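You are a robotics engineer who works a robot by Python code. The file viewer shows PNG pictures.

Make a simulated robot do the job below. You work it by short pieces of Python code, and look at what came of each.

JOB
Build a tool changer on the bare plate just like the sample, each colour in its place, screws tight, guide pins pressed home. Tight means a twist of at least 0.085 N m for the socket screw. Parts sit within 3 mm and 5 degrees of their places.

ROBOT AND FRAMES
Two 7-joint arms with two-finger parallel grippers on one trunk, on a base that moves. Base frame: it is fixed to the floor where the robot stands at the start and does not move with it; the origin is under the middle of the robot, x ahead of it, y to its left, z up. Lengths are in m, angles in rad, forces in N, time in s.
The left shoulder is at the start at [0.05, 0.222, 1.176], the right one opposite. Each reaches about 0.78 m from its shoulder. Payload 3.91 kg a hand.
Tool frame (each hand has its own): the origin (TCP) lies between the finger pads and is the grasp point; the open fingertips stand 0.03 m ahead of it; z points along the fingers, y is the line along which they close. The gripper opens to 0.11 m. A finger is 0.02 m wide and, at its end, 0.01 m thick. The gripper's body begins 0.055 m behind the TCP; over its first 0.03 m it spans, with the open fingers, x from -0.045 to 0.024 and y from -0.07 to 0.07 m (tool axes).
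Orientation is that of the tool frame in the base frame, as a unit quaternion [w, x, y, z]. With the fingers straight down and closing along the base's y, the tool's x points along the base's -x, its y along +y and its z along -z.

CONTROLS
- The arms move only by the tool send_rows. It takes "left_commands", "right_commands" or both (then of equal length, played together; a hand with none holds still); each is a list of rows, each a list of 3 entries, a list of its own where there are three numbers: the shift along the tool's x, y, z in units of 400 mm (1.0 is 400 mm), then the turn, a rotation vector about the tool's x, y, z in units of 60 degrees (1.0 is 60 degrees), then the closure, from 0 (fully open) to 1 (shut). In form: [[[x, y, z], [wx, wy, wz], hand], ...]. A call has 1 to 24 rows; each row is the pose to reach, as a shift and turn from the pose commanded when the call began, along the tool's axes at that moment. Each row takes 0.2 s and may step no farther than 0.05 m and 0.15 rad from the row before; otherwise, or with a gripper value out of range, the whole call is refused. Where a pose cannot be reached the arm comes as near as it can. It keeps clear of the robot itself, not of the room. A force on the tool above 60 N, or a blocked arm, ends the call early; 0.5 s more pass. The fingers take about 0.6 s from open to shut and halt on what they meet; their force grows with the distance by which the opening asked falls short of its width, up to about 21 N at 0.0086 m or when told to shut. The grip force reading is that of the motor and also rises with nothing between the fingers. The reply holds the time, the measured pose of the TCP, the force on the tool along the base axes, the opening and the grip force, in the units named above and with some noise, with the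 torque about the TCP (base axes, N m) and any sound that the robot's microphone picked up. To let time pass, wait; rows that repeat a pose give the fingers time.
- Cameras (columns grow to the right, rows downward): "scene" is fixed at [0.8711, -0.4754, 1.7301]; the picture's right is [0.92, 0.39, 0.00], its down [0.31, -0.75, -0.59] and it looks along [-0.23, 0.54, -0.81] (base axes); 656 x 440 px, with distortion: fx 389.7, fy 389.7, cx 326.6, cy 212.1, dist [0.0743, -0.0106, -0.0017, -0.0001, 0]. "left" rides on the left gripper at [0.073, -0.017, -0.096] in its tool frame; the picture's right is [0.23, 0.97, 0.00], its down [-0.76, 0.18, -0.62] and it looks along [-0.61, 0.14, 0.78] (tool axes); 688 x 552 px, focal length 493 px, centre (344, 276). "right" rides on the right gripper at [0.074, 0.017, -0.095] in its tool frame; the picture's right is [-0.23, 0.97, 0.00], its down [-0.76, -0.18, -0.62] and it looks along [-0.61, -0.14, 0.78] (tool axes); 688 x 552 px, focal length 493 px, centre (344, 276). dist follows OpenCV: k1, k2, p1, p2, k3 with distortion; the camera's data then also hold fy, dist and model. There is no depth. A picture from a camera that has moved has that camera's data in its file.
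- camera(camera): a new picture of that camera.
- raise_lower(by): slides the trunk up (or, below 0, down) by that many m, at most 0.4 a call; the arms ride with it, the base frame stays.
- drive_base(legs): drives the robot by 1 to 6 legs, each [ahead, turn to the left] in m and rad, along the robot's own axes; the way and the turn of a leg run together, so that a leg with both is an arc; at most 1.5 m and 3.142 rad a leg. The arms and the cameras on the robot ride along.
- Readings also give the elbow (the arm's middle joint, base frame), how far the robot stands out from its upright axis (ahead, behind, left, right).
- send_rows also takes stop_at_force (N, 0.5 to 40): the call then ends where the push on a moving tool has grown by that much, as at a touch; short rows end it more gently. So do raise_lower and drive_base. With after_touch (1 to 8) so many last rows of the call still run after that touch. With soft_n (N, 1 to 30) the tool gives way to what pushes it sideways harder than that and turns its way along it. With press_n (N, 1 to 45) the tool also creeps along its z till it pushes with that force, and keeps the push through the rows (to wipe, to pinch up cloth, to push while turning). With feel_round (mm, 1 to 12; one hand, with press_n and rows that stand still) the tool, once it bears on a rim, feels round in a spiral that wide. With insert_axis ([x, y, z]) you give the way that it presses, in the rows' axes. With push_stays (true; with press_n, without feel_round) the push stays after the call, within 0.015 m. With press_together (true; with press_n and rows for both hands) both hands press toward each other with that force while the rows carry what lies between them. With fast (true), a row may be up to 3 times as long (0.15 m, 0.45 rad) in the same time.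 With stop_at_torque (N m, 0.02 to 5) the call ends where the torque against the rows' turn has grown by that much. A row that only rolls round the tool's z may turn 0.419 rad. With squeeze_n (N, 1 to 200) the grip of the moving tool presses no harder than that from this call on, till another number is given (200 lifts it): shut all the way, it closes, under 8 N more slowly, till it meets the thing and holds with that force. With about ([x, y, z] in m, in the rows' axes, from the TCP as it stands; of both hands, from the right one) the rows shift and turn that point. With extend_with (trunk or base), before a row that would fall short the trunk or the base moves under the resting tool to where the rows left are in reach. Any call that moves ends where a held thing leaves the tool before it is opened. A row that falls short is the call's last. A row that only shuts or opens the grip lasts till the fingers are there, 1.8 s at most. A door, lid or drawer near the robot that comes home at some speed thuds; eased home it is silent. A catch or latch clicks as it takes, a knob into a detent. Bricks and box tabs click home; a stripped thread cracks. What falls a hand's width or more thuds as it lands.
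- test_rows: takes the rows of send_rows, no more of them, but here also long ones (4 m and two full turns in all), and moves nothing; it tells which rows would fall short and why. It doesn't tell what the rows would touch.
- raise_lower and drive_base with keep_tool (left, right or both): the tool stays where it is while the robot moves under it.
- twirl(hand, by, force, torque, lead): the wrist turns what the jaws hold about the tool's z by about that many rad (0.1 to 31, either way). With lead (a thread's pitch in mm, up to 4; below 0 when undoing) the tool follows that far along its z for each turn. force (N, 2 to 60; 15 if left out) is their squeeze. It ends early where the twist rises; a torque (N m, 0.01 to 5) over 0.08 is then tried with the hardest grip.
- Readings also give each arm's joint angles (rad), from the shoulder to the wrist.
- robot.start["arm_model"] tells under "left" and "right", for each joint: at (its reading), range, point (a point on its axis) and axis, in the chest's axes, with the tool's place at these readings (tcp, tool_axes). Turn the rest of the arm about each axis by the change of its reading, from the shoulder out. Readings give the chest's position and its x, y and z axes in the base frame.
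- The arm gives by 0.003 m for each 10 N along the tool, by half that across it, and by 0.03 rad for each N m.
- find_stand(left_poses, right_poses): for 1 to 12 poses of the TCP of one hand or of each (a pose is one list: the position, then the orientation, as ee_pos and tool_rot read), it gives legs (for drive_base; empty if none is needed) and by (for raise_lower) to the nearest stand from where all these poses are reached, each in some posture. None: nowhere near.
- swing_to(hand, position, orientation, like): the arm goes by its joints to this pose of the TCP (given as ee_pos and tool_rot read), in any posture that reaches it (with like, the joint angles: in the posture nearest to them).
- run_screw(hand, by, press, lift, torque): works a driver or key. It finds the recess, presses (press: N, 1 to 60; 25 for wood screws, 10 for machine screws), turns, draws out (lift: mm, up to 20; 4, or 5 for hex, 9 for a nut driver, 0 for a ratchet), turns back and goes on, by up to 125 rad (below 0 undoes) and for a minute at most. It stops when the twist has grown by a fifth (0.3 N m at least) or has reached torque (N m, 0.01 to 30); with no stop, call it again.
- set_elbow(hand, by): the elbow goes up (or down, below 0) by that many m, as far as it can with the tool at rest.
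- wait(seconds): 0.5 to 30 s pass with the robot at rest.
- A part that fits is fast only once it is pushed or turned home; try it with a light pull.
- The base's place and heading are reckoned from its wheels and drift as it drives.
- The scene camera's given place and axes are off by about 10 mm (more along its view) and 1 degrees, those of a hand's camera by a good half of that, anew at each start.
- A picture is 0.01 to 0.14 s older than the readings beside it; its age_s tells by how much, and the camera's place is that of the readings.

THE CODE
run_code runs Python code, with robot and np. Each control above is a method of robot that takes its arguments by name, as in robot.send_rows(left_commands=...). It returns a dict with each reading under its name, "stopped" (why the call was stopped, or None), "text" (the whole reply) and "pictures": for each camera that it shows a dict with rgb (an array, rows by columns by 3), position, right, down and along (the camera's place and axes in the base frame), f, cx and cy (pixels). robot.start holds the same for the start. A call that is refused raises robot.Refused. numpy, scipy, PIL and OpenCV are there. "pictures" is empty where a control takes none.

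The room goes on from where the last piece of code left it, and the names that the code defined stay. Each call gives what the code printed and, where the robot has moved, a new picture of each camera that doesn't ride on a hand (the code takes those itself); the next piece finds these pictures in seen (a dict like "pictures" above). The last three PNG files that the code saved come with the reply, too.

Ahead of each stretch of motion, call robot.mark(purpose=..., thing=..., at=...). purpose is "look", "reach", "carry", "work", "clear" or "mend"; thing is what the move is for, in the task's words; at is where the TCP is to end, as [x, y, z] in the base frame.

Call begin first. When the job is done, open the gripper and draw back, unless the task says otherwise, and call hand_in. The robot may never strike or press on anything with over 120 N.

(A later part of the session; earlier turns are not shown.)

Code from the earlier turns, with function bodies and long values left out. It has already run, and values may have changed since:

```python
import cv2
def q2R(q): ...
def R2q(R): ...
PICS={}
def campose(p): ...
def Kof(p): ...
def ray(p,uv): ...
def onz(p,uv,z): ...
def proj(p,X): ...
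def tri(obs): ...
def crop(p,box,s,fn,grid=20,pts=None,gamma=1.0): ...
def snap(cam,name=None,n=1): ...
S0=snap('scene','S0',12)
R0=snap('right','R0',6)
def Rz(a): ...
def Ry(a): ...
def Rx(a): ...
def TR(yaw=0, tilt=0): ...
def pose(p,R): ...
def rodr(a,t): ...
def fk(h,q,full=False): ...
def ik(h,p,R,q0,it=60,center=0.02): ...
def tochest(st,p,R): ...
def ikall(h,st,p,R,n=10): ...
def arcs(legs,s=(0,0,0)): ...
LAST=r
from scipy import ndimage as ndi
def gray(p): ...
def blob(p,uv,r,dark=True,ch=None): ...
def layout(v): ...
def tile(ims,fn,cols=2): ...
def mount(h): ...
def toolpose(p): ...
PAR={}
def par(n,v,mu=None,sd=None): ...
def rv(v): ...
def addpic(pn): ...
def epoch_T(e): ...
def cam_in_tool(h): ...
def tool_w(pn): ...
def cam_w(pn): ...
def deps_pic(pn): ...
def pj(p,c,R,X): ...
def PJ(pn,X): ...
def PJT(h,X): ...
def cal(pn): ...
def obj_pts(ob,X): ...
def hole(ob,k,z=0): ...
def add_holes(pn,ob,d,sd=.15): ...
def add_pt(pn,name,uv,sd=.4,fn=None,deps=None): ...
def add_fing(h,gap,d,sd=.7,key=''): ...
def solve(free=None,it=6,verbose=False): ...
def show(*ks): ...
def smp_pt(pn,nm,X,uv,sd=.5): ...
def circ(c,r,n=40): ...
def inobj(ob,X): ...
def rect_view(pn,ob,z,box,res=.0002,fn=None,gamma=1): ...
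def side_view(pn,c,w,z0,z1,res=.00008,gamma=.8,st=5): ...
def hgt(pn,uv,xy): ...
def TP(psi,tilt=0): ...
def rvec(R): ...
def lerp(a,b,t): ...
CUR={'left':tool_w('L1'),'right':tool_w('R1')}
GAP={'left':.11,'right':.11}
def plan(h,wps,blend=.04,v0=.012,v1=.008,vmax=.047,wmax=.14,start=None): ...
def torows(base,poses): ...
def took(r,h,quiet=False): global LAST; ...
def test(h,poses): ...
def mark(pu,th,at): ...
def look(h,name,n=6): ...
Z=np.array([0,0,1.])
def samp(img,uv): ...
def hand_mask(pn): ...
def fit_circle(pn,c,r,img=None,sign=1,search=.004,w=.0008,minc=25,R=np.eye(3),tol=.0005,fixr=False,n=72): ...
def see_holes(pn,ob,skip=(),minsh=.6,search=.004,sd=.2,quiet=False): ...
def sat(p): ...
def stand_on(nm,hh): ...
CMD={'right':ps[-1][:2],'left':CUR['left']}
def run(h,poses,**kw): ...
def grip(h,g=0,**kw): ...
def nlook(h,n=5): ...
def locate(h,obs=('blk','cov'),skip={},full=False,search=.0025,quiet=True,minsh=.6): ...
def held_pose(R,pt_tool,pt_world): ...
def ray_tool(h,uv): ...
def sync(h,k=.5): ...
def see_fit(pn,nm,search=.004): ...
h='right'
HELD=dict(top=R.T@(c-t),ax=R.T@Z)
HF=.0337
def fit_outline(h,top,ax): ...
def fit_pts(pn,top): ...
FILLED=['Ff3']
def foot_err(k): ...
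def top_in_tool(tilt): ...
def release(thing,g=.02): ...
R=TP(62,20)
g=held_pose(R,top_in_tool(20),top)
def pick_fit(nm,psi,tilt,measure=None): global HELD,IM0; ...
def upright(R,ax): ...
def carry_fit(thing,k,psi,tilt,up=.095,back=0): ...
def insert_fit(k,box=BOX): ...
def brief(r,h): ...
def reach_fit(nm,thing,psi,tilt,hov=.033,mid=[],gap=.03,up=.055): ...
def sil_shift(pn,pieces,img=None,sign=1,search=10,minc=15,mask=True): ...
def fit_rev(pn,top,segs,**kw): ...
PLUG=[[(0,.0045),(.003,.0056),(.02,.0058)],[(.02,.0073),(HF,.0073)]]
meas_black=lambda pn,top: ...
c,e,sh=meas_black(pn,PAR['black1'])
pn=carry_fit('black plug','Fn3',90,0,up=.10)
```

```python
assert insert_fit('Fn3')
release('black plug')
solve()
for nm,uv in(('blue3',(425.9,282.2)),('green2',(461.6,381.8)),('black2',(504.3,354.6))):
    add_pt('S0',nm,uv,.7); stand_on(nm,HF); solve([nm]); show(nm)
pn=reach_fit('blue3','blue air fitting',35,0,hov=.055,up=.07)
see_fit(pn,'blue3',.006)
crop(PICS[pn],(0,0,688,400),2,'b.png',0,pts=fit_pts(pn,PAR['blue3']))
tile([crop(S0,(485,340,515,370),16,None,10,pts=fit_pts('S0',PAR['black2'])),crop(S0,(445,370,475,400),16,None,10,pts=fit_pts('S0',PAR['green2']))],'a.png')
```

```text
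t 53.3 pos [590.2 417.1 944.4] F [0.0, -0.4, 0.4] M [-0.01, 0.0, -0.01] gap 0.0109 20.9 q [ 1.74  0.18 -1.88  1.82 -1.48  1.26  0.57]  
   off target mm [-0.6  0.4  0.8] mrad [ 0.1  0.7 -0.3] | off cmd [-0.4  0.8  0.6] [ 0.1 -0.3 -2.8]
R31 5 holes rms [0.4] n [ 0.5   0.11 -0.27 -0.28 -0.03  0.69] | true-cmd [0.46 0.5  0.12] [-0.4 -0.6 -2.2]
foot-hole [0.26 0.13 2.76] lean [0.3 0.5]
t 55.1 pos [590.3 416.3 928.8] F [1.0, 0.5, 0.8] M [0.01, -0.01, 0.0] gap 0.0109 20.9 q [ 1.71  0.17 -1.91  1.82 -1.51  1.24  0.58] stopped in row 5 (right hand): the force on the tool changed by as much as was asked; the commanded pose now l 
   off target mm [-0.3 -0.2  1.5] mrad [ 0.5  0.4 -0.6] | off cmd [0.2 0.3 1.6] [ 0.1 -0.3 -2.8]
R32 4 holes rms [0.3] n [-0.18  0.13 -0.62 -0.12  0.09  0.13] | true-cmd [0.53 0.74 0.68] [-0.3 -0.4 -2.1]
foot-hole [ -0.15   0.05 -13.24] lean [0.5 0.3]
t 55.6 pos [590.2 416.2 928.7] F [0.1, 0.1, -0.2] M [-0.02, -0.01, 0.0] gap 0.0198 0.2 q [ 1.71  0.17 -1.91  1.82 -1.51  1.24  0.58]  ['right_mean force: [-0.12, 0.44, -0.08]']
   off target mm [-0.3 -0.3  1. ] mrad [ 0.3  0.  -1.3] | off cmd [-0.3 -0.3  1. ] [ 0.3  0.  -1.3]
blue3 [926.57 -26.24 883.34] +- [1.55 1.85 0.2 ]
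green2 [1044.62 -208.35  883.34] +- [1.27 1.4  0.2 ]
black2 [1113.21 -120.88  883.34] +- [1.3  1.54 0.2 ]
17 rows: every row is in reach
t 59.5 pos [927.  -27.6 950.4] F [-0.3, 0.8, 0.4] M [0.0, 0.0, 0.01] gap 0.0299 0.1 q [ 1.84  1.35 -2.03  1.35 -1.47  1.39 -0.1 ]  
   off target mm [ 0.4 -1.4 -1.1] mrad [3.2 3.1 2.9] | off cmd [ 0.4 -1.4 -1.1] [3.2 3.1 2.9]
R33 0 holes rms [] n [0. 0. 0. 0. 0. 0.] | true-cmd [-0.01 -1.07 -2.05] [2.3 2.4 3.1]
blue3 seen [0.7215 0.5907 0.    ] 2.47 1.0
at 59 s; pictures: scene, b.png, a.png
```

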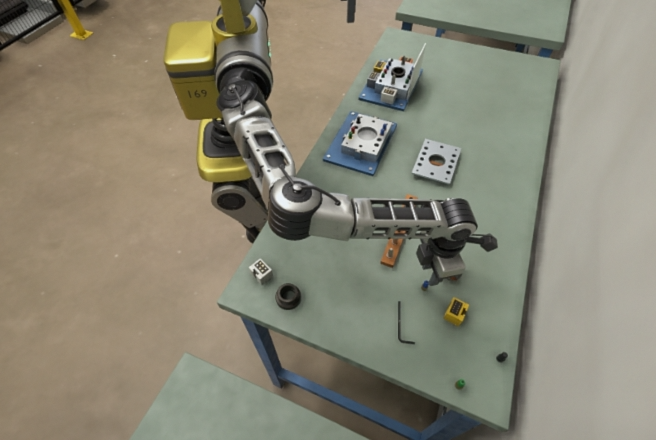

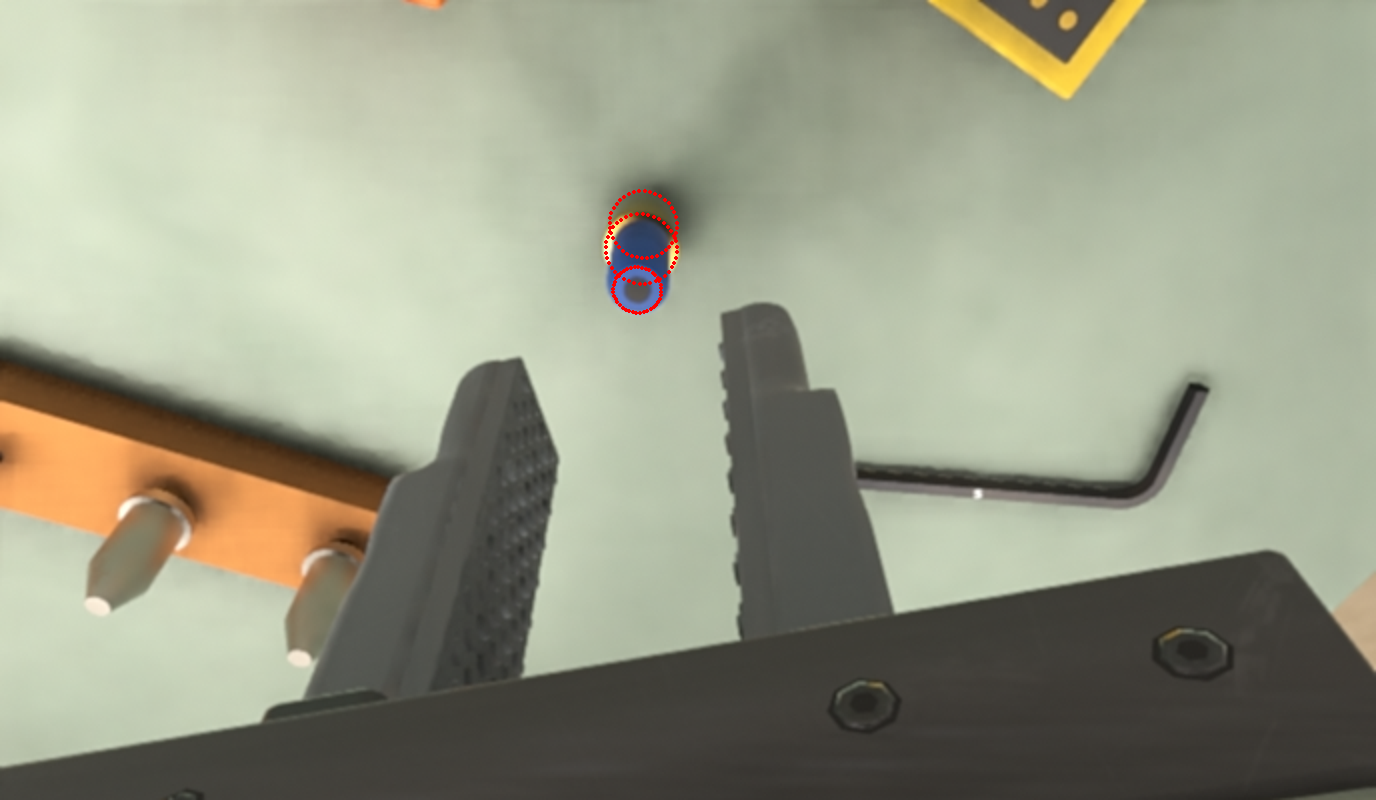

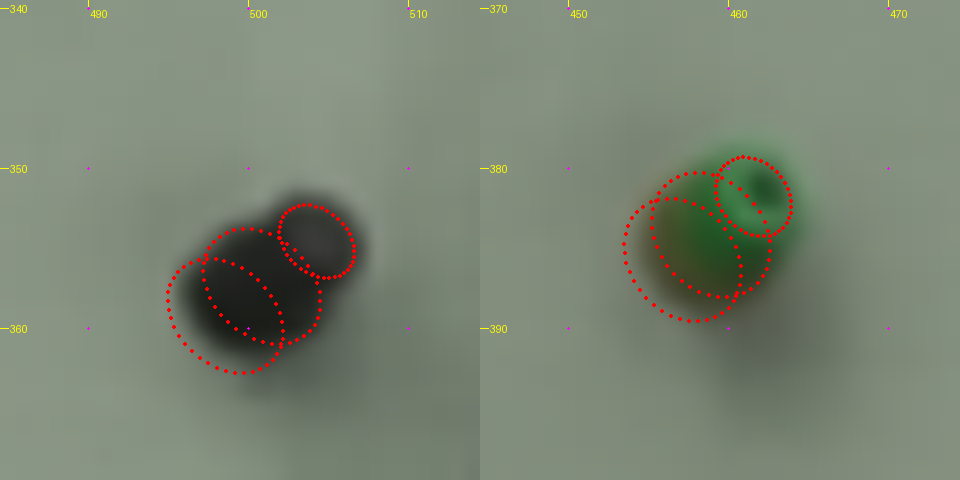

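```python
pick_fit('blue3',35,0); pn=carry_fit('blue air fitting','Fn2',90,0,up=.105)
```

```text
t 60.7 pos [928.  -26.1 898.4] F [1.0, -0.3, -1.0] M [0.03, 0.02, -0.04] gap 0.022 0.1 q [ 1.71  1.31 -2.06  1.31 -1.44  1.24 -0.11]  
   off target mm [ 0.7 -0.4  1.9] mrad [3.2 3.1 6.7] | off cmd [ 0.7 -0.4  1.9] [3.2 3.1 6.7]
R34 0 holes rms [] n [0. 0. 0. 0. 0. 0.] | true-cmd [0.71 0.49 1.25] [2.8 1.7 5.7]
in tool 1.0 [-0.4752 -0.224  14.4461] wanted [ 0.   0.  13.2]
t 61.2 pos [928.  -26.  898.3] F [0.6, 0.8, 0.7] M [0.0, -0.02, 0.03] gap 0.0106 21.2 q [ 1.71  1.31 -2.06  1.31 -1.44  1.24 -0.1 ]  ['right_mean force: [-0.06, 0.19, 0.08]']
   off target mm [ 0.  -0.8  0.5] mrad [ 1.  -0.5 -9.2] | off cmd [ 0.7 -0.3  1.8] [ 3.8  1.2 -3.4]
21 rows: every row is in reach
t 65.9 pos [592.8 393.3 957.3] F [-0.6, 0.1, 0.1] M [0.0, -0.01, -0.01] gap 0.0106 21.0 q [ 1.77  0.26 -1.86  1.92 -1.46  1.29  0.59]  
   off target mm [ 1.8  0.9 -0.3] mrad [-3.   2.3 -2.8] | off cmd [ 1.8  0.9 -0.3] [-3.   2.3 -2.8]
R36 6 holes rms [0.3] n [-0.1  -0.6   0.72 -0.5  -0.36 -0.76] | true-cmd [1.09 0.85 0.49] [-3.5  1.2 -3.7]
foot-hole [ 1.03  0.69 14.49] lean [1.2 3.5]
at 66 s; pictures: scene, b.png, a.png
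```

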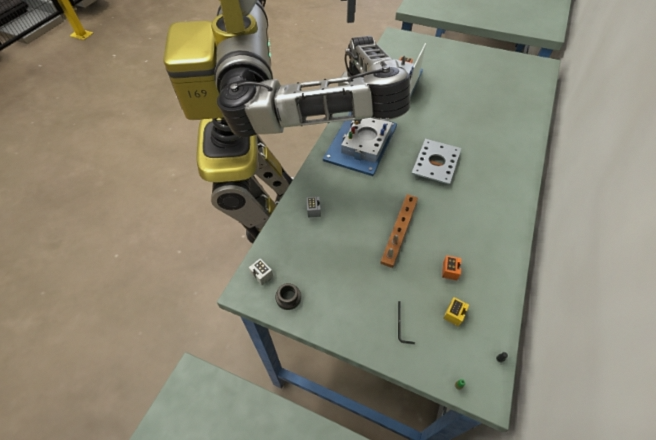

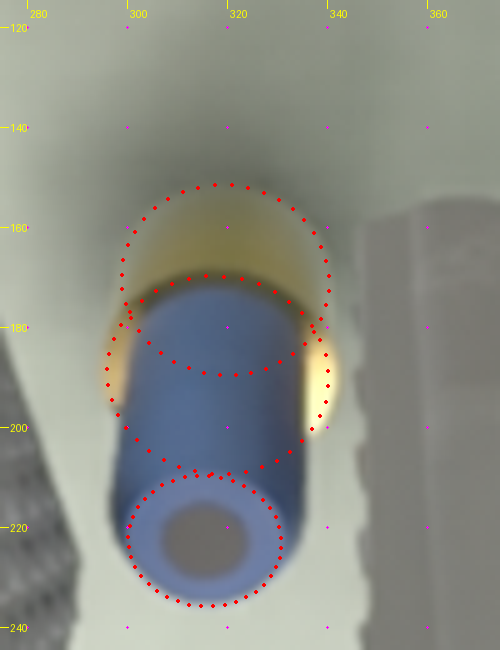

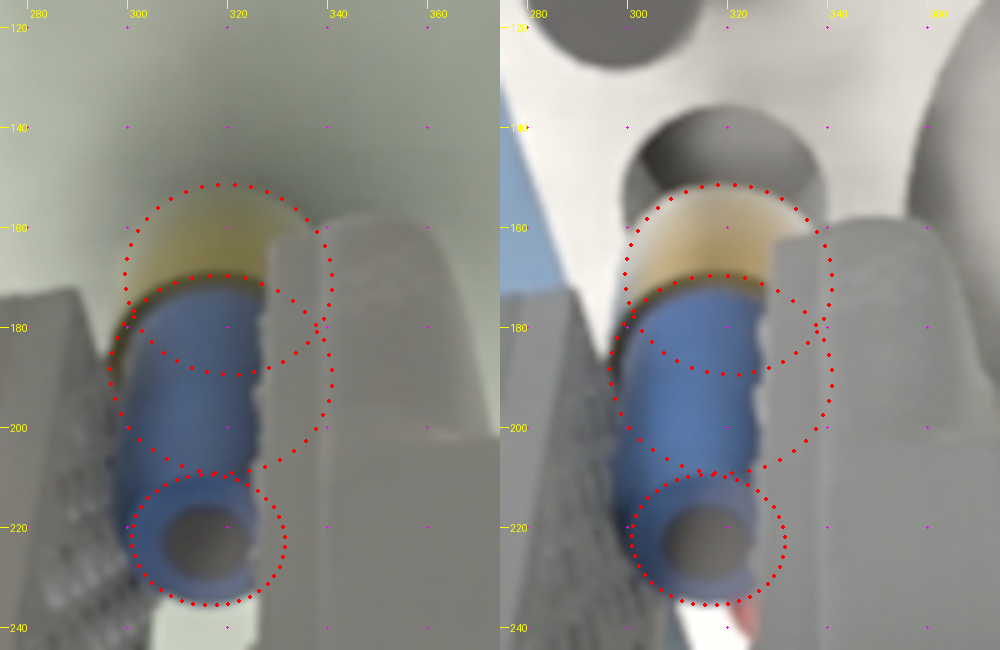

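```python
assert insert_fit('Fn2')
release('blue air fitting')
add_pt('S0','green2',(462.2,381.4),.7); add_pt('S0','black2',(504.7,354.1),.7); solve()
R=TP(-8,40); g=held_pose(R,top_in_tool(40),PAR['black2']); test(h,[(g+Z*.05,R,.03),(g,R,.03),(g+[.012,0,0],R,.03)])
pn=reach_fit('black2','black plug',-8,40,hov=.045,up=.08)
c,e,sh=fit_rev(pn,PAR['black2'],PLUG,search=20); print(1000*(c-PAR['black2']),e,sh)
crop(PICS[pn],(0,0,688,400),1.5,'a.png',0,pts=fit_pts(pn,c))
```

```text
t 66.7 pos [591.4 390.4 946.5] F [-0.7, 1.3, -0.2] M [0.0, -0.01, -0.01] gap 0.0106 21.2 q [ 1.74  0.26 -1.87  1.93 -1.5   1.26  0.6 ]  
   off target mm [ 0.4 -2.   0.4] mrad [ 2.6  2.3 -0.5] | off cmd [ 1.5 -1.2  0.9] [-0.9  3.5 -4.2]
R37 5 holes rms [0.5] n [ 0.08 -0.19  0.45 -0.07 -0.31 -1.01] | true-cmd [ 1.3  -0.14  1.14] [-0.2  4.2 -4.2]
foot-hole [ 0.09 -0.8   3.15] lean [ 3.  -3.3]
t 68.0 pos [591.6 393.  941.5] F [1.3, -2.7, 0.3] M [-0.08, -0.05, 0.03] gap 0.0106 21.1 q [ 1.74  0.25 -1.88  1.92 -1.51  1.26  0.6 ] stopped in row 4 (right hand): the force on the tool changed by as much as was asked; the commanded pose now l 
   off target mm [ 0.7  0.9 11.7] mrad [-3.5 -3.5  1.4] | off cmd [ 1.9  0.8 12.8] [-3.7  0.7 -2.8]
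R38 4 holes rms [0.5] n [-0.6  -0.2  -0.04 -0.1   0.25 -1.32] | true-cmd [ 1.18  0.33 12.99] [-3.9  1.7 -3.4]
foot-hole [-0.13  0.1  -1.95] lean [0.5 0.4]
Traceback (most recent call last):
  File "code36", line 2, in <module>
    assert insert_fit('Fn2')
           ~~~~~~~~~~^^^^^^^
AssertionError
at 68 s; pictures: scene, a.png
```

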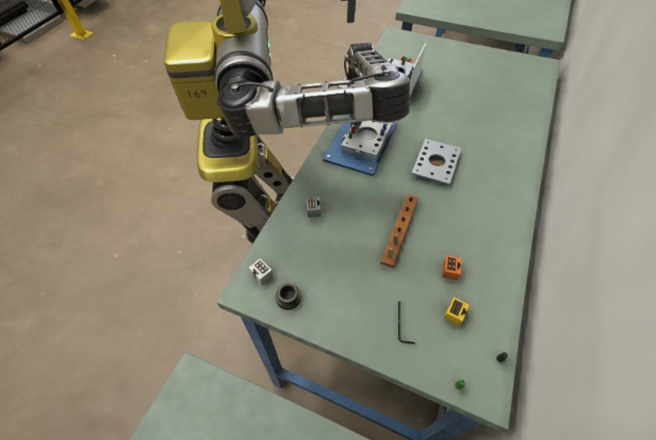

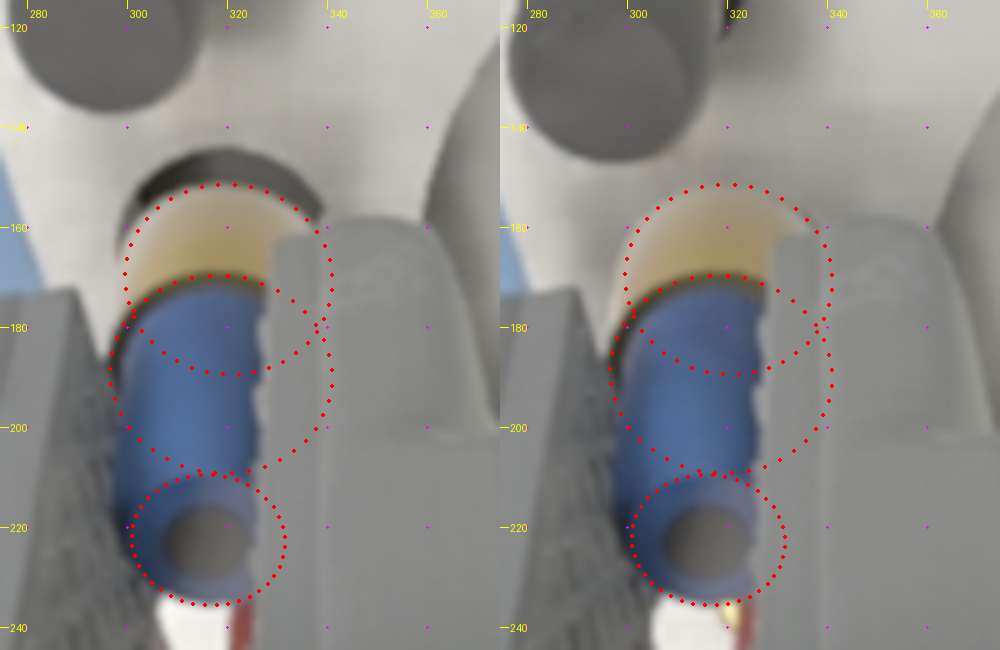

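```python
def run(h,poses,**kw):
    base=CUR[h]; n=-(-len(poses)//24); sz=-(-len(poses)//n)
    for i in range(0,len(poses),sz):
        ch=poses[i:i+sz]; rows=torows(base,ch); r=robot.send_rows(**{h+'_commands':rows},**kw); prev=(ch[-2] if len(ch)>1 else base); base=ch[-1]; GAP[h]=ch[-1][2]
        c=CMD[h]; CMD[h]=(c[0]+c[1]@np.array(rows[-1][0])*.4,c[1]@rv(np.array(rows[-1][1])*np.pi/3))
        took(r,h)
        if r['stopped']:
            d=base[0]-prev[0]
            if np.linalg.norm(d)>1e-5 and 'stop_at_force' in kw:
                d/=np.linalg.norm(d); CMD[h]=(CMD[h][0]+d*(d@(CUR[h][0]-CMD[h][0])),CMD[h][1])
            else: CMD[h]=CUR[h]
            break
    print('   off target mm',(1000*(CUR[h][0]-poses[-1][0])).round(1),'mrad',(1000*rvec(CUR[h][1]@poses[-1][1].T)).round(1))
    if np.linalg.norm(CUR[h][0]-CMD[h][0])>.006 or 'press_n' in kw or 'soft_n' in kw: CMD[h]=CUR[h]
    return r
CMD[h]=(CMD[h][0]+Z*.013,CMD[h][1])
t,R=CUR[h]; c=t+[0,-.0005,.00195]
run(h,[(c+Z*z,R,0) for z in(-.003,-.008,-.012,-.0136)],stop_at_force=5)
pn=locate(h,skip={'blk':FILLED+['Fn2']}); assert foot_err('Fn2')[2]<-.011; FILLED.append('Fn2')
release('blue air fitting')
add_pt('S0','green2',(462.2,381.4),.7); add_pt('S0','black2',(504.7,354.1),.7); solve()
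R=TP(-8,40); g=held_pose(R,top_in_tool(40),PAR['black2']); assert 'every row' in test(h,[(g+Z*.05,R,.03),(g,R,.03),(g+[.008,0,0],R,.03)])['text']
pn=reach_fit('black2','black plug',-8,40,hov=.045,up=.08)
c,e,sh=fit_rev(pn,PAR['black2'],PLUG,search=20); print(1000*(c-PAR['black2']),e,sh)
crop(PICS[pn],(0,0,688,400),1.5,'a.png',0,pts=fit_pts(pn,c))
```

```text
t 69.2 pos [589.3 391.8 931.1] F [2.4, -2.5, 0.7] M [-0.09, -0.04, 0.03] gap 0.0106 21.1 q [ 1.71  0.25 -1.9   1.92 -1.53  1.25  0.61]  
   off target mm [-1.6 -0.2  1.1] mrad [1.6 0.4 0.6]
R39 4 holes rms [0.5] n [ 0.93  0.18  0.07 -0.06 -0.14 -0.5 ] | true-cmd [1.18 0.72 0.64] [-2.2  2.2 -3.8]
foot-hole [ -0.13   0.11 -12.96] lean [ 1.  -1.3]
t 69.7 pos [589.7 393.  928.4] F [0.3, -0.2, 0.4] M [0.01, -0.03, 0.0] gap 0.0197 0.0 q [ 1.71  0.24 -1.9   1.91 -1.53  1.24  0.61]  ['right_mean force: [0.18, -0.63, -0.07]']
   off target mm [-0.8  0.7 -2.1] mrad [-0.7  0.6 -0.2]
3 rows: every row is in reach
21 rows: every row is in reach
t 74.3 pos [1098.5 -115.9  939.7] F [-1.4, 0.1, 0.0] M [-0.02, 0.0, 0.01] gap 0.0289 0.1 q [ 1.58  1.19 -2.03  0.82 -1.56  0.59  0.45]  
   off target mm [-0.2  1.5 -1.1] mrad [-3.5 -3.5  2.2]
R40 0 holes rms [] n [0. 0. 0. 0. 0. 0.] | true-cmd [-0.11  1.41 -0.64] [-2.7 -3.8  2.9]
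[-0.288  -0.5373  0.    ] -0.22473428554993927 0.5137614678899083
at 74 s; pictures: scene, a.png
```

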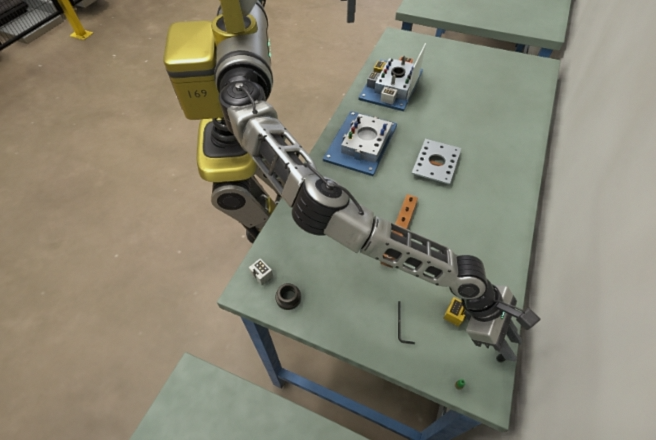

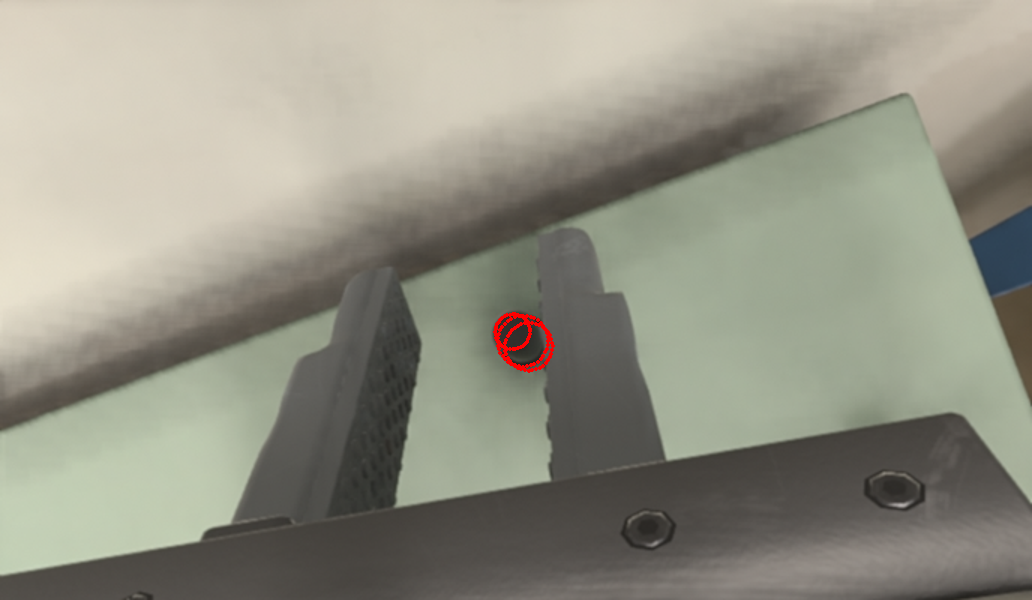

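```python
add_pt(pn,'black2',PJ(pn,c)[0],.3); solve(['black2'],it=3)
def mb(pn,top):
    c,e,sh=fit_rev(pn,top,PLUG,search=6,minc=10); return c,e,sh*1.7
pick_fit('black2',-8,40,mb); pn=carry_fit('black plug','Ff1',80,40,up=.11,back=.06)
```

```text
t 75.5 pos [1100.5 -116.7  894.6] F [0.6, 0.6, 0.1] M [0.01, -0.03, 0.01] gap 0.0199 0.0 q [ 1.41  1.11 -1.98  0.69 -1.41  0.5   0.35]  
   off target mm [ 2.1  1.2 -1.2] mrad [ 6.7 -2.3  3.6]
R41 0 holes rms [] n [0. 0. 0. 0. 0. 0.] | true-cmd [ 2.58  0.91 -1.01] [ 5.5 -1.   2.7]
in tool 0.7348387096774194 [ 2.7813  1.7306 17.4736] wanted [ 3.6494  0.     19.5224]
t 76.1 pos [1100.5 -116.7  894.7] F [-0.4, 0.0, 0.6] M [-0.03, -0.01, 0.02] gap 0.0106 21.0 q [ 1.41  1.11 -1.98  0.69 -1.41  0.5   0.35]  ['right_mean force: [-0.16, -0.3, 0.08]']
   off target mm [-0.5  0.3 -0.1] mrad [ 1.3 -1.2  0.9]
23 rows: every row is in reach
t 81.1 pos [672.5 355.4 954.9] F [-1.1, -0.4, 0.6] M [0.01, 0.01, 0.01] gap 0.0108 20.7 q [ 1.69  0.87 -2.    2.29 -2.3   0.72  0.89]  
   off target mm [-0.3  0.   0.3] mrad [2.6 0.4 0.4]
R43 6 holes rms [0.3, 0.2] n [ 0.01  0.18 -0.31  0.09 -0.22  0.82] | true-cmd [-0.78  0.2   0.37] [3.  1.3 2.3]
foot-hole [-0.87  0.34 14.41] lean [ 1.3 -3. ]
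at 81 s; pictures: scene, b.png, a.png
```

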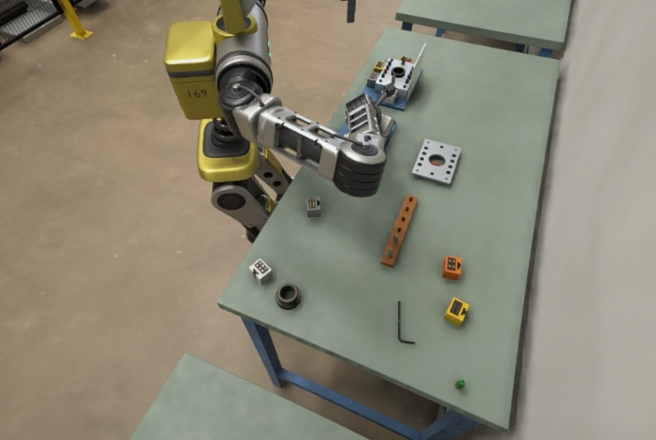

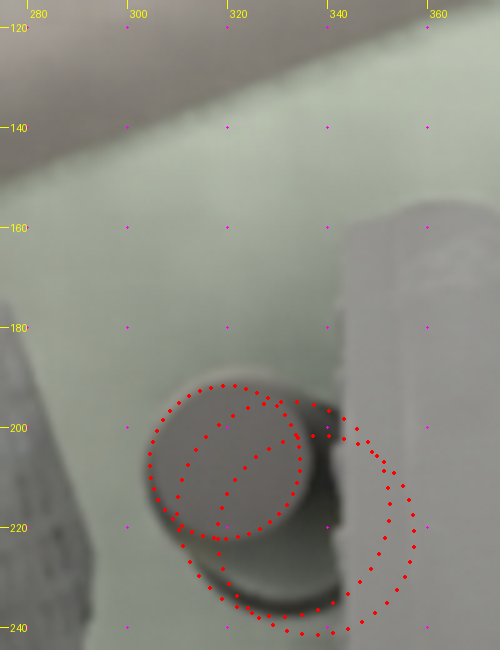

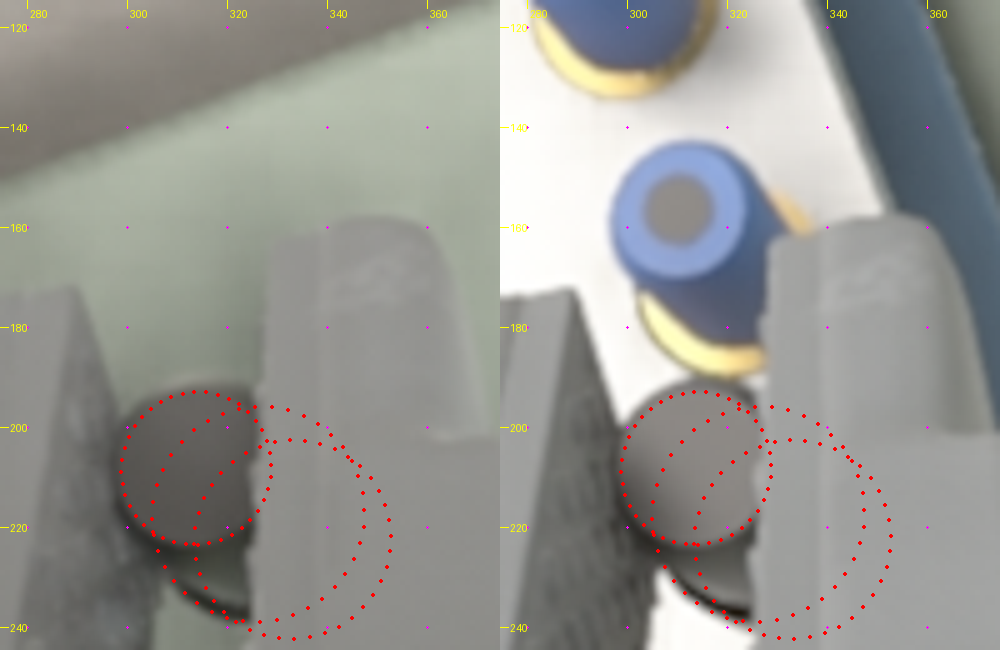

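```python
HELD['top']+=np.array([.00015,0,.00013])
assert insert_fit('Ff1')
release('black plug')
R=TP(-15,30); g=held_pose(R,top_in_tool(30),PAR['green2']); assert 'every row' in test(h,[(g+Z*.05,R,.03),(g,R,.03),(g+[.008,0,0],R,.03)])['text']
pn=reach_fit('green2','green air fitting',-15,30,hov=.04,up=.07)
see_fit(pn,'green2')
crop(PICS[pn],(0,0,688,400),1.2,'b.png',0,pts=fit_pts(pn,PAR['green2']))
```

```text
t 82.0 pos [674.4 354.  941.6] F [-0.9, 0.5, 0.2] M [-0.01, -0.02, 0.0] gap 0.0108 21.1 q [ 1.65  0.87 -2.01  2.27 -2.34  0.71  0.9 ]  
   off target mm [ 1.6 -1.2 -1.5] mrad [ 2.6  0.4 -1.8]
R44 5 holes rms [0.2, 0.3] n [ 0.04  0.17 -0.27  0.03 -0.02  0.07] | true-cmd [ 0.54 -0.2  -0.48] [5.4 2.7 1.2]
foot-hole [ 1.28 -0.33  1.68] lean [ 1.4 -2.3]
t 83.3 pos [673.  355.  926.6] F [-0.1, 0.7, 0.1] M [0.06, 0.04, 0.0] gap 0.0108 20.7 q [ 1.59  0.86 -2.    2.25 -2.4   0.71  0.92]  
   off target mm [ 0.3  0.1 -0.2] mrad [-4.4 -2.4  0.1]
R45 5 holes rms [0.4, 0.6] n [ 0.02 -0.4   1.04 -0.26 -1.02 -0.5 ] | true-cmd [ 0.65 -0.04  0.18] [ 0.9 -1.   1.1]
foot-hole [  0.13  -0.32 -13.2 ] lean [-2.3  2.1]
t 83.9 pos [673.  354.9 926.4] F [0.9, -0.4, 0.4] M [-0.02, 0.05, 0.01] gap 0.0202 0.0 q [ 1.59  0.86 -2.    2.25 -2.4   0.71  0.92]  ['right_mean force: [0.09, 0.14, -0.08]']
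   off target mm [ 0.4 -0.1 -1. ] mrad [0.3 1.  0.5]
3 rows: every row is in reach
20 rows: every row is in reach
t 88.3 pos [1034.8 -204.   938.2] F [0.5, -1.0, -0.1] M [0.03, 0.05, 0.0] gap 0.0289 0.1 q [ 1.73  1.38 -2.13  0.88 -1.45  0.78  0.33]  
   off target mm [0.3 0.1 0.9] mrad [ 2.3 -0.9  5. ]
R46 0 holes rms [] n [0. 0. 0. 0. 0. 0.] | true-cmd [ 0.46  0.24 -0.01] [ 3.2 -1.8  4.6]
green2 seen [-0.3391 -0.901   0.    ] 2.54 1.0
at 88 s; pictures: scene, a.png, b.png
```

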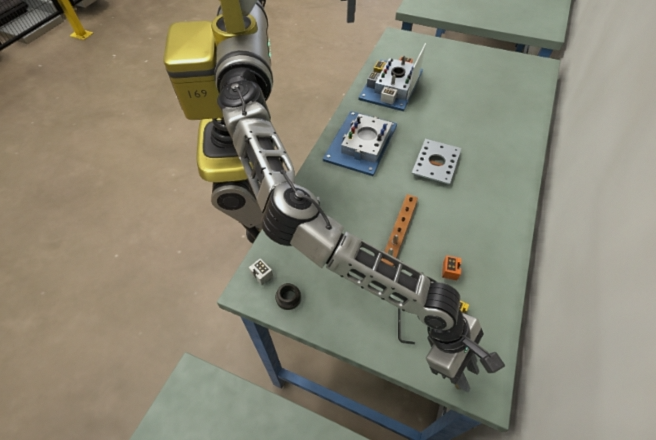

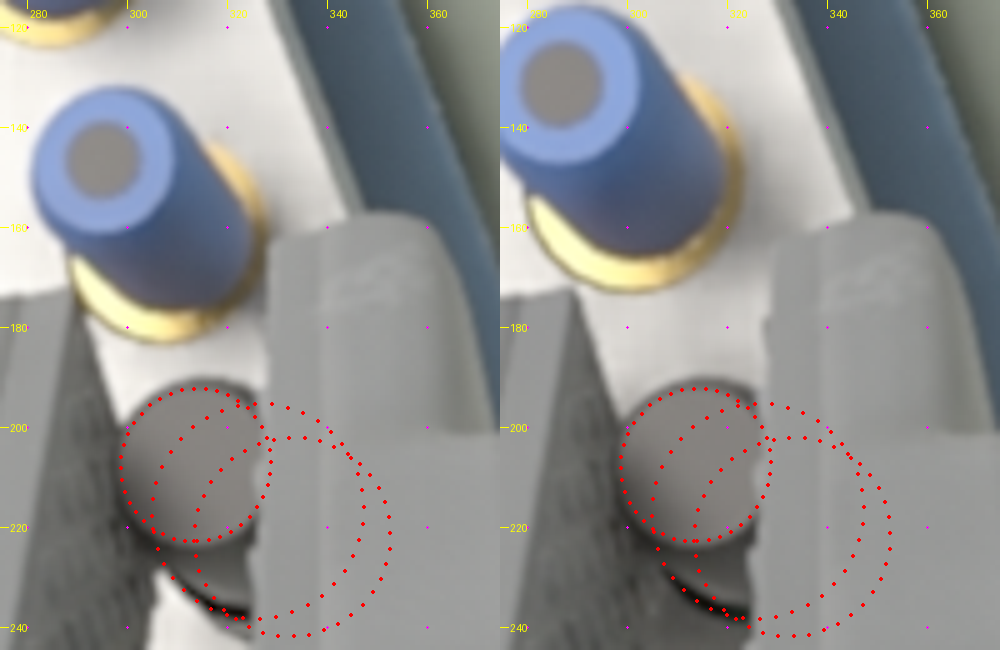

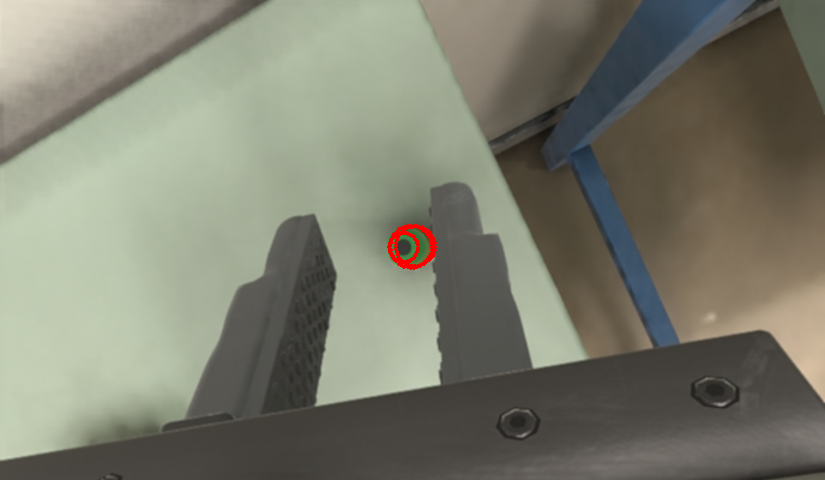

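```python
pick_fit('green2',-15,30); pn=carry_fit('green air fitting','Ff0',80,30,up=.11,back=.05)
import os
if os.path.exists('b.png'): os.remove('b.png')
```

```text
t 89.4 pos [1033.8 -205.3  896.3] F [-0.5, -0.7, 0.1] M [-0.01, 0.0, 0.02] gap 0.0205 0.1 q [ 1.57  1.33 -2.13  0.81 -1.32  0.66  0.3 ]  
   off target mm [-0.4 -0.3 -1.1] mrad [ 2.1  1.1 -1.3]
R47 0 holes rms [] n [0. 0. 0. 0. 0. 0.] | true-cmd [ 0.07 -0.07 -1.82] [ 2.5  0.3 -0.6]
in tool 1.0 [ 4.0491 -0.5324 16.5992] wanted [ 2.9     0.     18.0488]
t 90.0 pos [1033.9 -205.2  896.6] F [0.2, 0.1, 0.7] M [-0.04, -0.02, -0.05] gap 0.0107 21.3 q [ 1.57  1.33 -2.13  0.81 -1.32  0.66  0.3 ]  ['right_mean force: [0.01, -0.24, 0.31]']
   off target mm [-0.3 -0.1  1.1] mrad [ 2.4 -4.   2.1]
24 rows: every row is in reach
t 95.2 pos [673.5 334.2 954.3] F [-0.7, 0.3, 0.4] M [0.02, 0.0, 0.01] gap 0.0107 21.3 q [ 1.72  0.87 -1.96  2.27 -2.02  0.87  0.71]  
   off target mm [ 0.3  1.3 -1.1] mrad [ 1.6  5.6 -3.5]
R49 7 holes rms [0.4, 0.5] n [ 0.46 -0.32 -0.06 -0.29 -1.15 -0.42] | true-cmd [ 1.36  1.35 -0.49] [ 1.2  4.4 -3.9]
foot-hole [ 1.2   1.39 13.52] lean [ 4.4 -1.2]
at 95 s; pictures: scene, a.png
```

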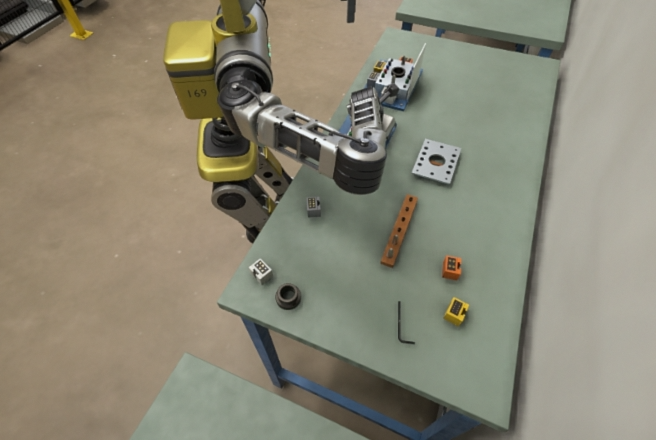

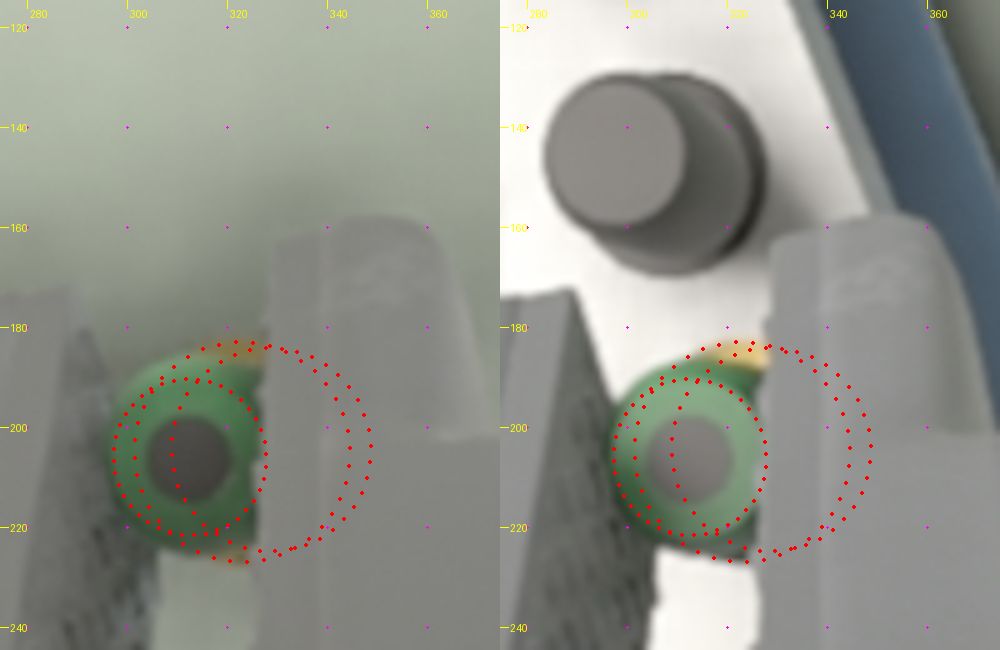

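```python
assert insert_fit('Ff0')
add_pt('S0','ringtop',(286.7,292),.5); add_pt('R0','ringtop',(250.6,293.8),.5); solve(); show('ringtop','zt','blk','he_right')
RT=PAR['ringtop']; 
def ring_pts(pn,top,H=.032,hf=.02): return PJ(pn,np.r_[circ(top,.0235),circ(top,.018),circ(top-Z*hf,.0295),circ(top-Z*H,.0295)])
tile([crop(R0,(215,245,295,325),9,None,gamma=.6,pts=ring_pts('R0',RT)),crop(S0,(267,276,307,316),18,None,gamma=.6,pts=ring_pts('S0',RT))],'b.png')
crop(PICS['R49'],(0,0,688,400),1.6,'a.png',0)
```

```text
t 96.4 pos [673.6 334.  944.1] F [0.0, 0.6, -1.1] M [0.01, 0.0, -0.02] gap 0.0107 21.0 q [ 1.68  0.86 -1.97  2.27 -2.08  0.87  0.74]  
   off target mm [0.4 1.  0.2] mrad [-0.6 -3.8 -2.2]
R50 3 holes rms [1.0, 0.4] n [-0.76 -0.02  0.06 -0.74 -1.13  1.52] | true-cmd [ 0.7   1.89 -0.51] [-1.   0.2 -3.8]
foot-hole [-0.41  0.42  2.46] lean [-4.2  2.2]
t 97.7 pos [673.2 332.1 928.5] F [-0.6, -0.7, 1.1] M [-0.02, 0.01, -0.02] gap 0.0107 21.2 q [ 1.64  0.85 -1.98  2.26 -2.13  0.85  0.75]  
   off target mm [ 0.4 -0.8  0.9] mrad [ 0.4  1.9 -2. ]
R51 1 holes rms [0.1] n [-0.39 -0.04  0.15  0.03  0.12  0.13] | true-cmd [0.84 1.76 0.39] [-1.1  2.3 -5.2]
foot-hole [ -0.14  -0.32 -12.91] lean [-2.1  2.3]
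ringtop [ 638.65 -174.94  879.6 ] +- [1.14 0.86 1.51]
zt [849.52] +- [0.37]
blk [633.02 380.27 895.35   7.64] +- [0.11 0.14 0.27 0.63]
he_right [  0.04   7.43 -13.81  -7.42   3.71  -2.96] +- [0.16 0.11 0.27 0.41 0.49 0.62]
at 98 s; pictures: scene, b.png, a.png
```

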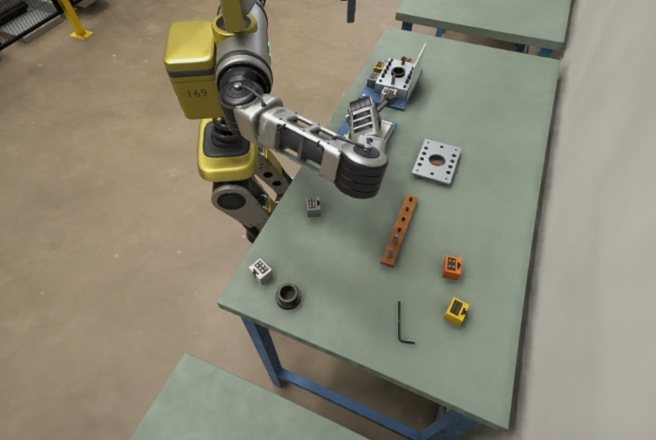

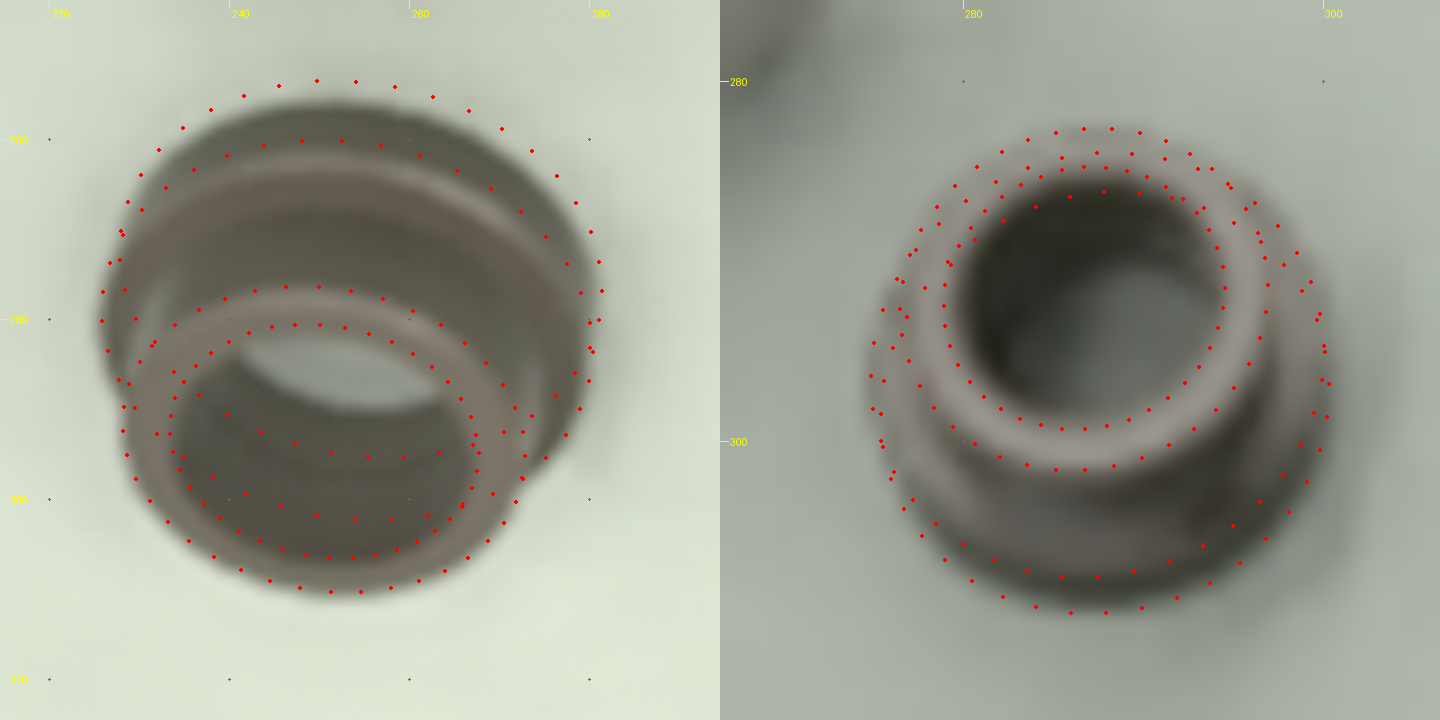

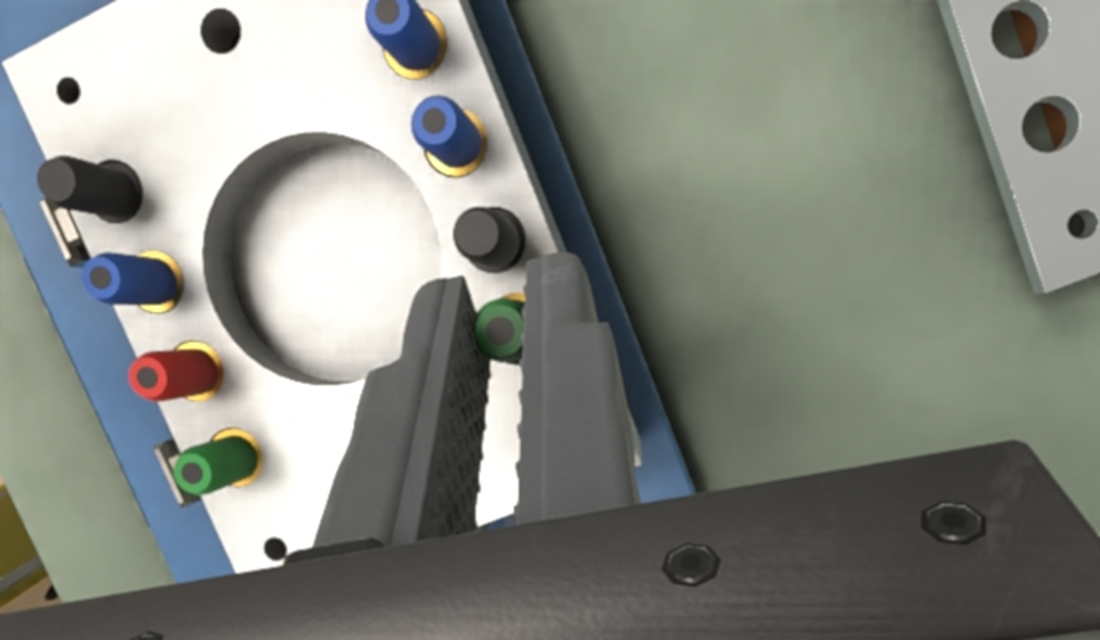

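```python
release('green air fitting')
t,R0_=CUR[h]; R=TP(0); g=RT+Z*.018
ps=plan(h,[(t+Z*.07,R0_,.024),((.72,.08,1.01),TP(40,10),.05),(g+Z*.10,R,.075),(g+Z*.04,None,.075)],blend=[.03,.12,.04])
test(h,ps)
def chest(): return np.array(LAST['chest position']),np.array(LAST['chest axes']).T
def simq(h,ps,q=None,every=3):
    c,Rc=chest(); q=np.array(LAST[h+'_joint angles']) if q is None else q
    for i,(p,R,g_) in enumerate(ps):
        q,e=ik(h,Rc.T@(p-c),Rc.T@R,q,center=.002)
        if i%every==0 or i==len(ps)-1: print(i,q.round(2),round(e,4),(Rc@fk(h,q,True)[2][3]+c).round(2))
    return q
simq(h,ps)
```

```text
t 98.3 pos [673.5 332.2 926.9] F [0.4, 0.0, -0.4] M [0.01, 0.0, -0.01] gap 0.02 0.0 q [ 1.63  0.85 -1.98  2.25 -2.14  0.85  0.75]  ['right_mean force: [0.23, -0.23, 0.46]']
   off target mm [ 0.8 -0.  -1.5] mrad [ 0.1  0.5 -2.2]
17 rows: every row is in reach
0 [ 1.66  0.86 -1.96  2.27 -2.09  0.87  0.74] 0.0 [ 0.74 -0.02  1.19]
3 [ 1.87  1.09 -1.91  2.4  -1.79  1.06  0.69] 0.0 [ 0.71 -0.09  1.22]
6 [ 1.97  1.56 -1.91  2.48 -1.64  1.38  0.63] 0.0 [ 0.63 -0.19  1.18]
9 [ 1.98  2.05 -1.78  2.47 -1.61  1.7   0.5 ] 0.0 [ 0.5  -0.24  1.12]
12 [ 1.9   2.44 -1.61  2.32 -1.64  1.84  0.3 ] 0.0 [ 0.39 -0.23  1.11]
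15 [ 1.86  2.54 -1.77  2.22 -1.78  1.69  0.22] 0.0 [ 0.35 -0.22  1.11]
16 [ 1.85  2.54 -1.8   2.21 -1.8   1.66  0.22] 0.0 [ 0.35 -0.22  1.11]
at 98 s; pictures: scene
```

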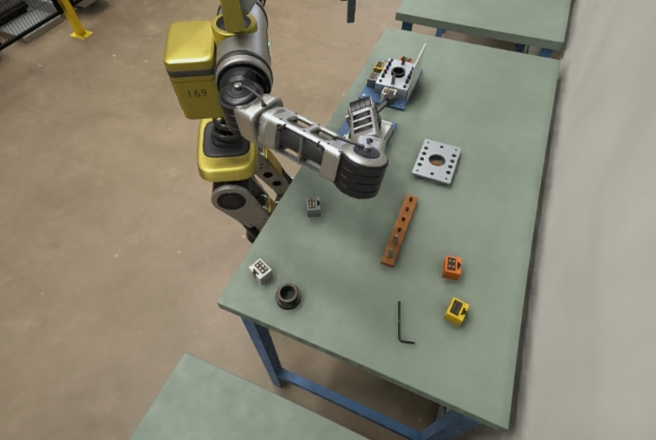

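```python
ps=plan(h,[(t+Z*.07,R0_,.024),((.78,.07,1.0),TP(40,10),.05),(g+Z*.09,R,.075),(g+Z*.035,None,.075)],blend=[.03,.14,.04])
assert 'every row' in test(h,ps+[(g,R,.07)])['text']
mark('reach','lock ring',g); run(h,ps)
pn=nlook(h); crop(PICS[pn],(0,0,688,400),2,'a.png',50,gamma=.7,pts=ring_pts(pn,RT,.03,.018))
```

```text
19 rows: every row is in reach
t 102.4 pos [ 638.  -175.8  930.9] F [0.6, 0.3, 0.0] M [-0.02, -0.02, -0.01] gap 0.0748 0.1 q [ 1.7   2.52 -1.79  2.21 -1.74  1.52  0.25]  
   off target mm [-0.7 -0.9 -1.7] mrad [-2.  0. -4.]
at 102 s; pictures: scene, a.png
```

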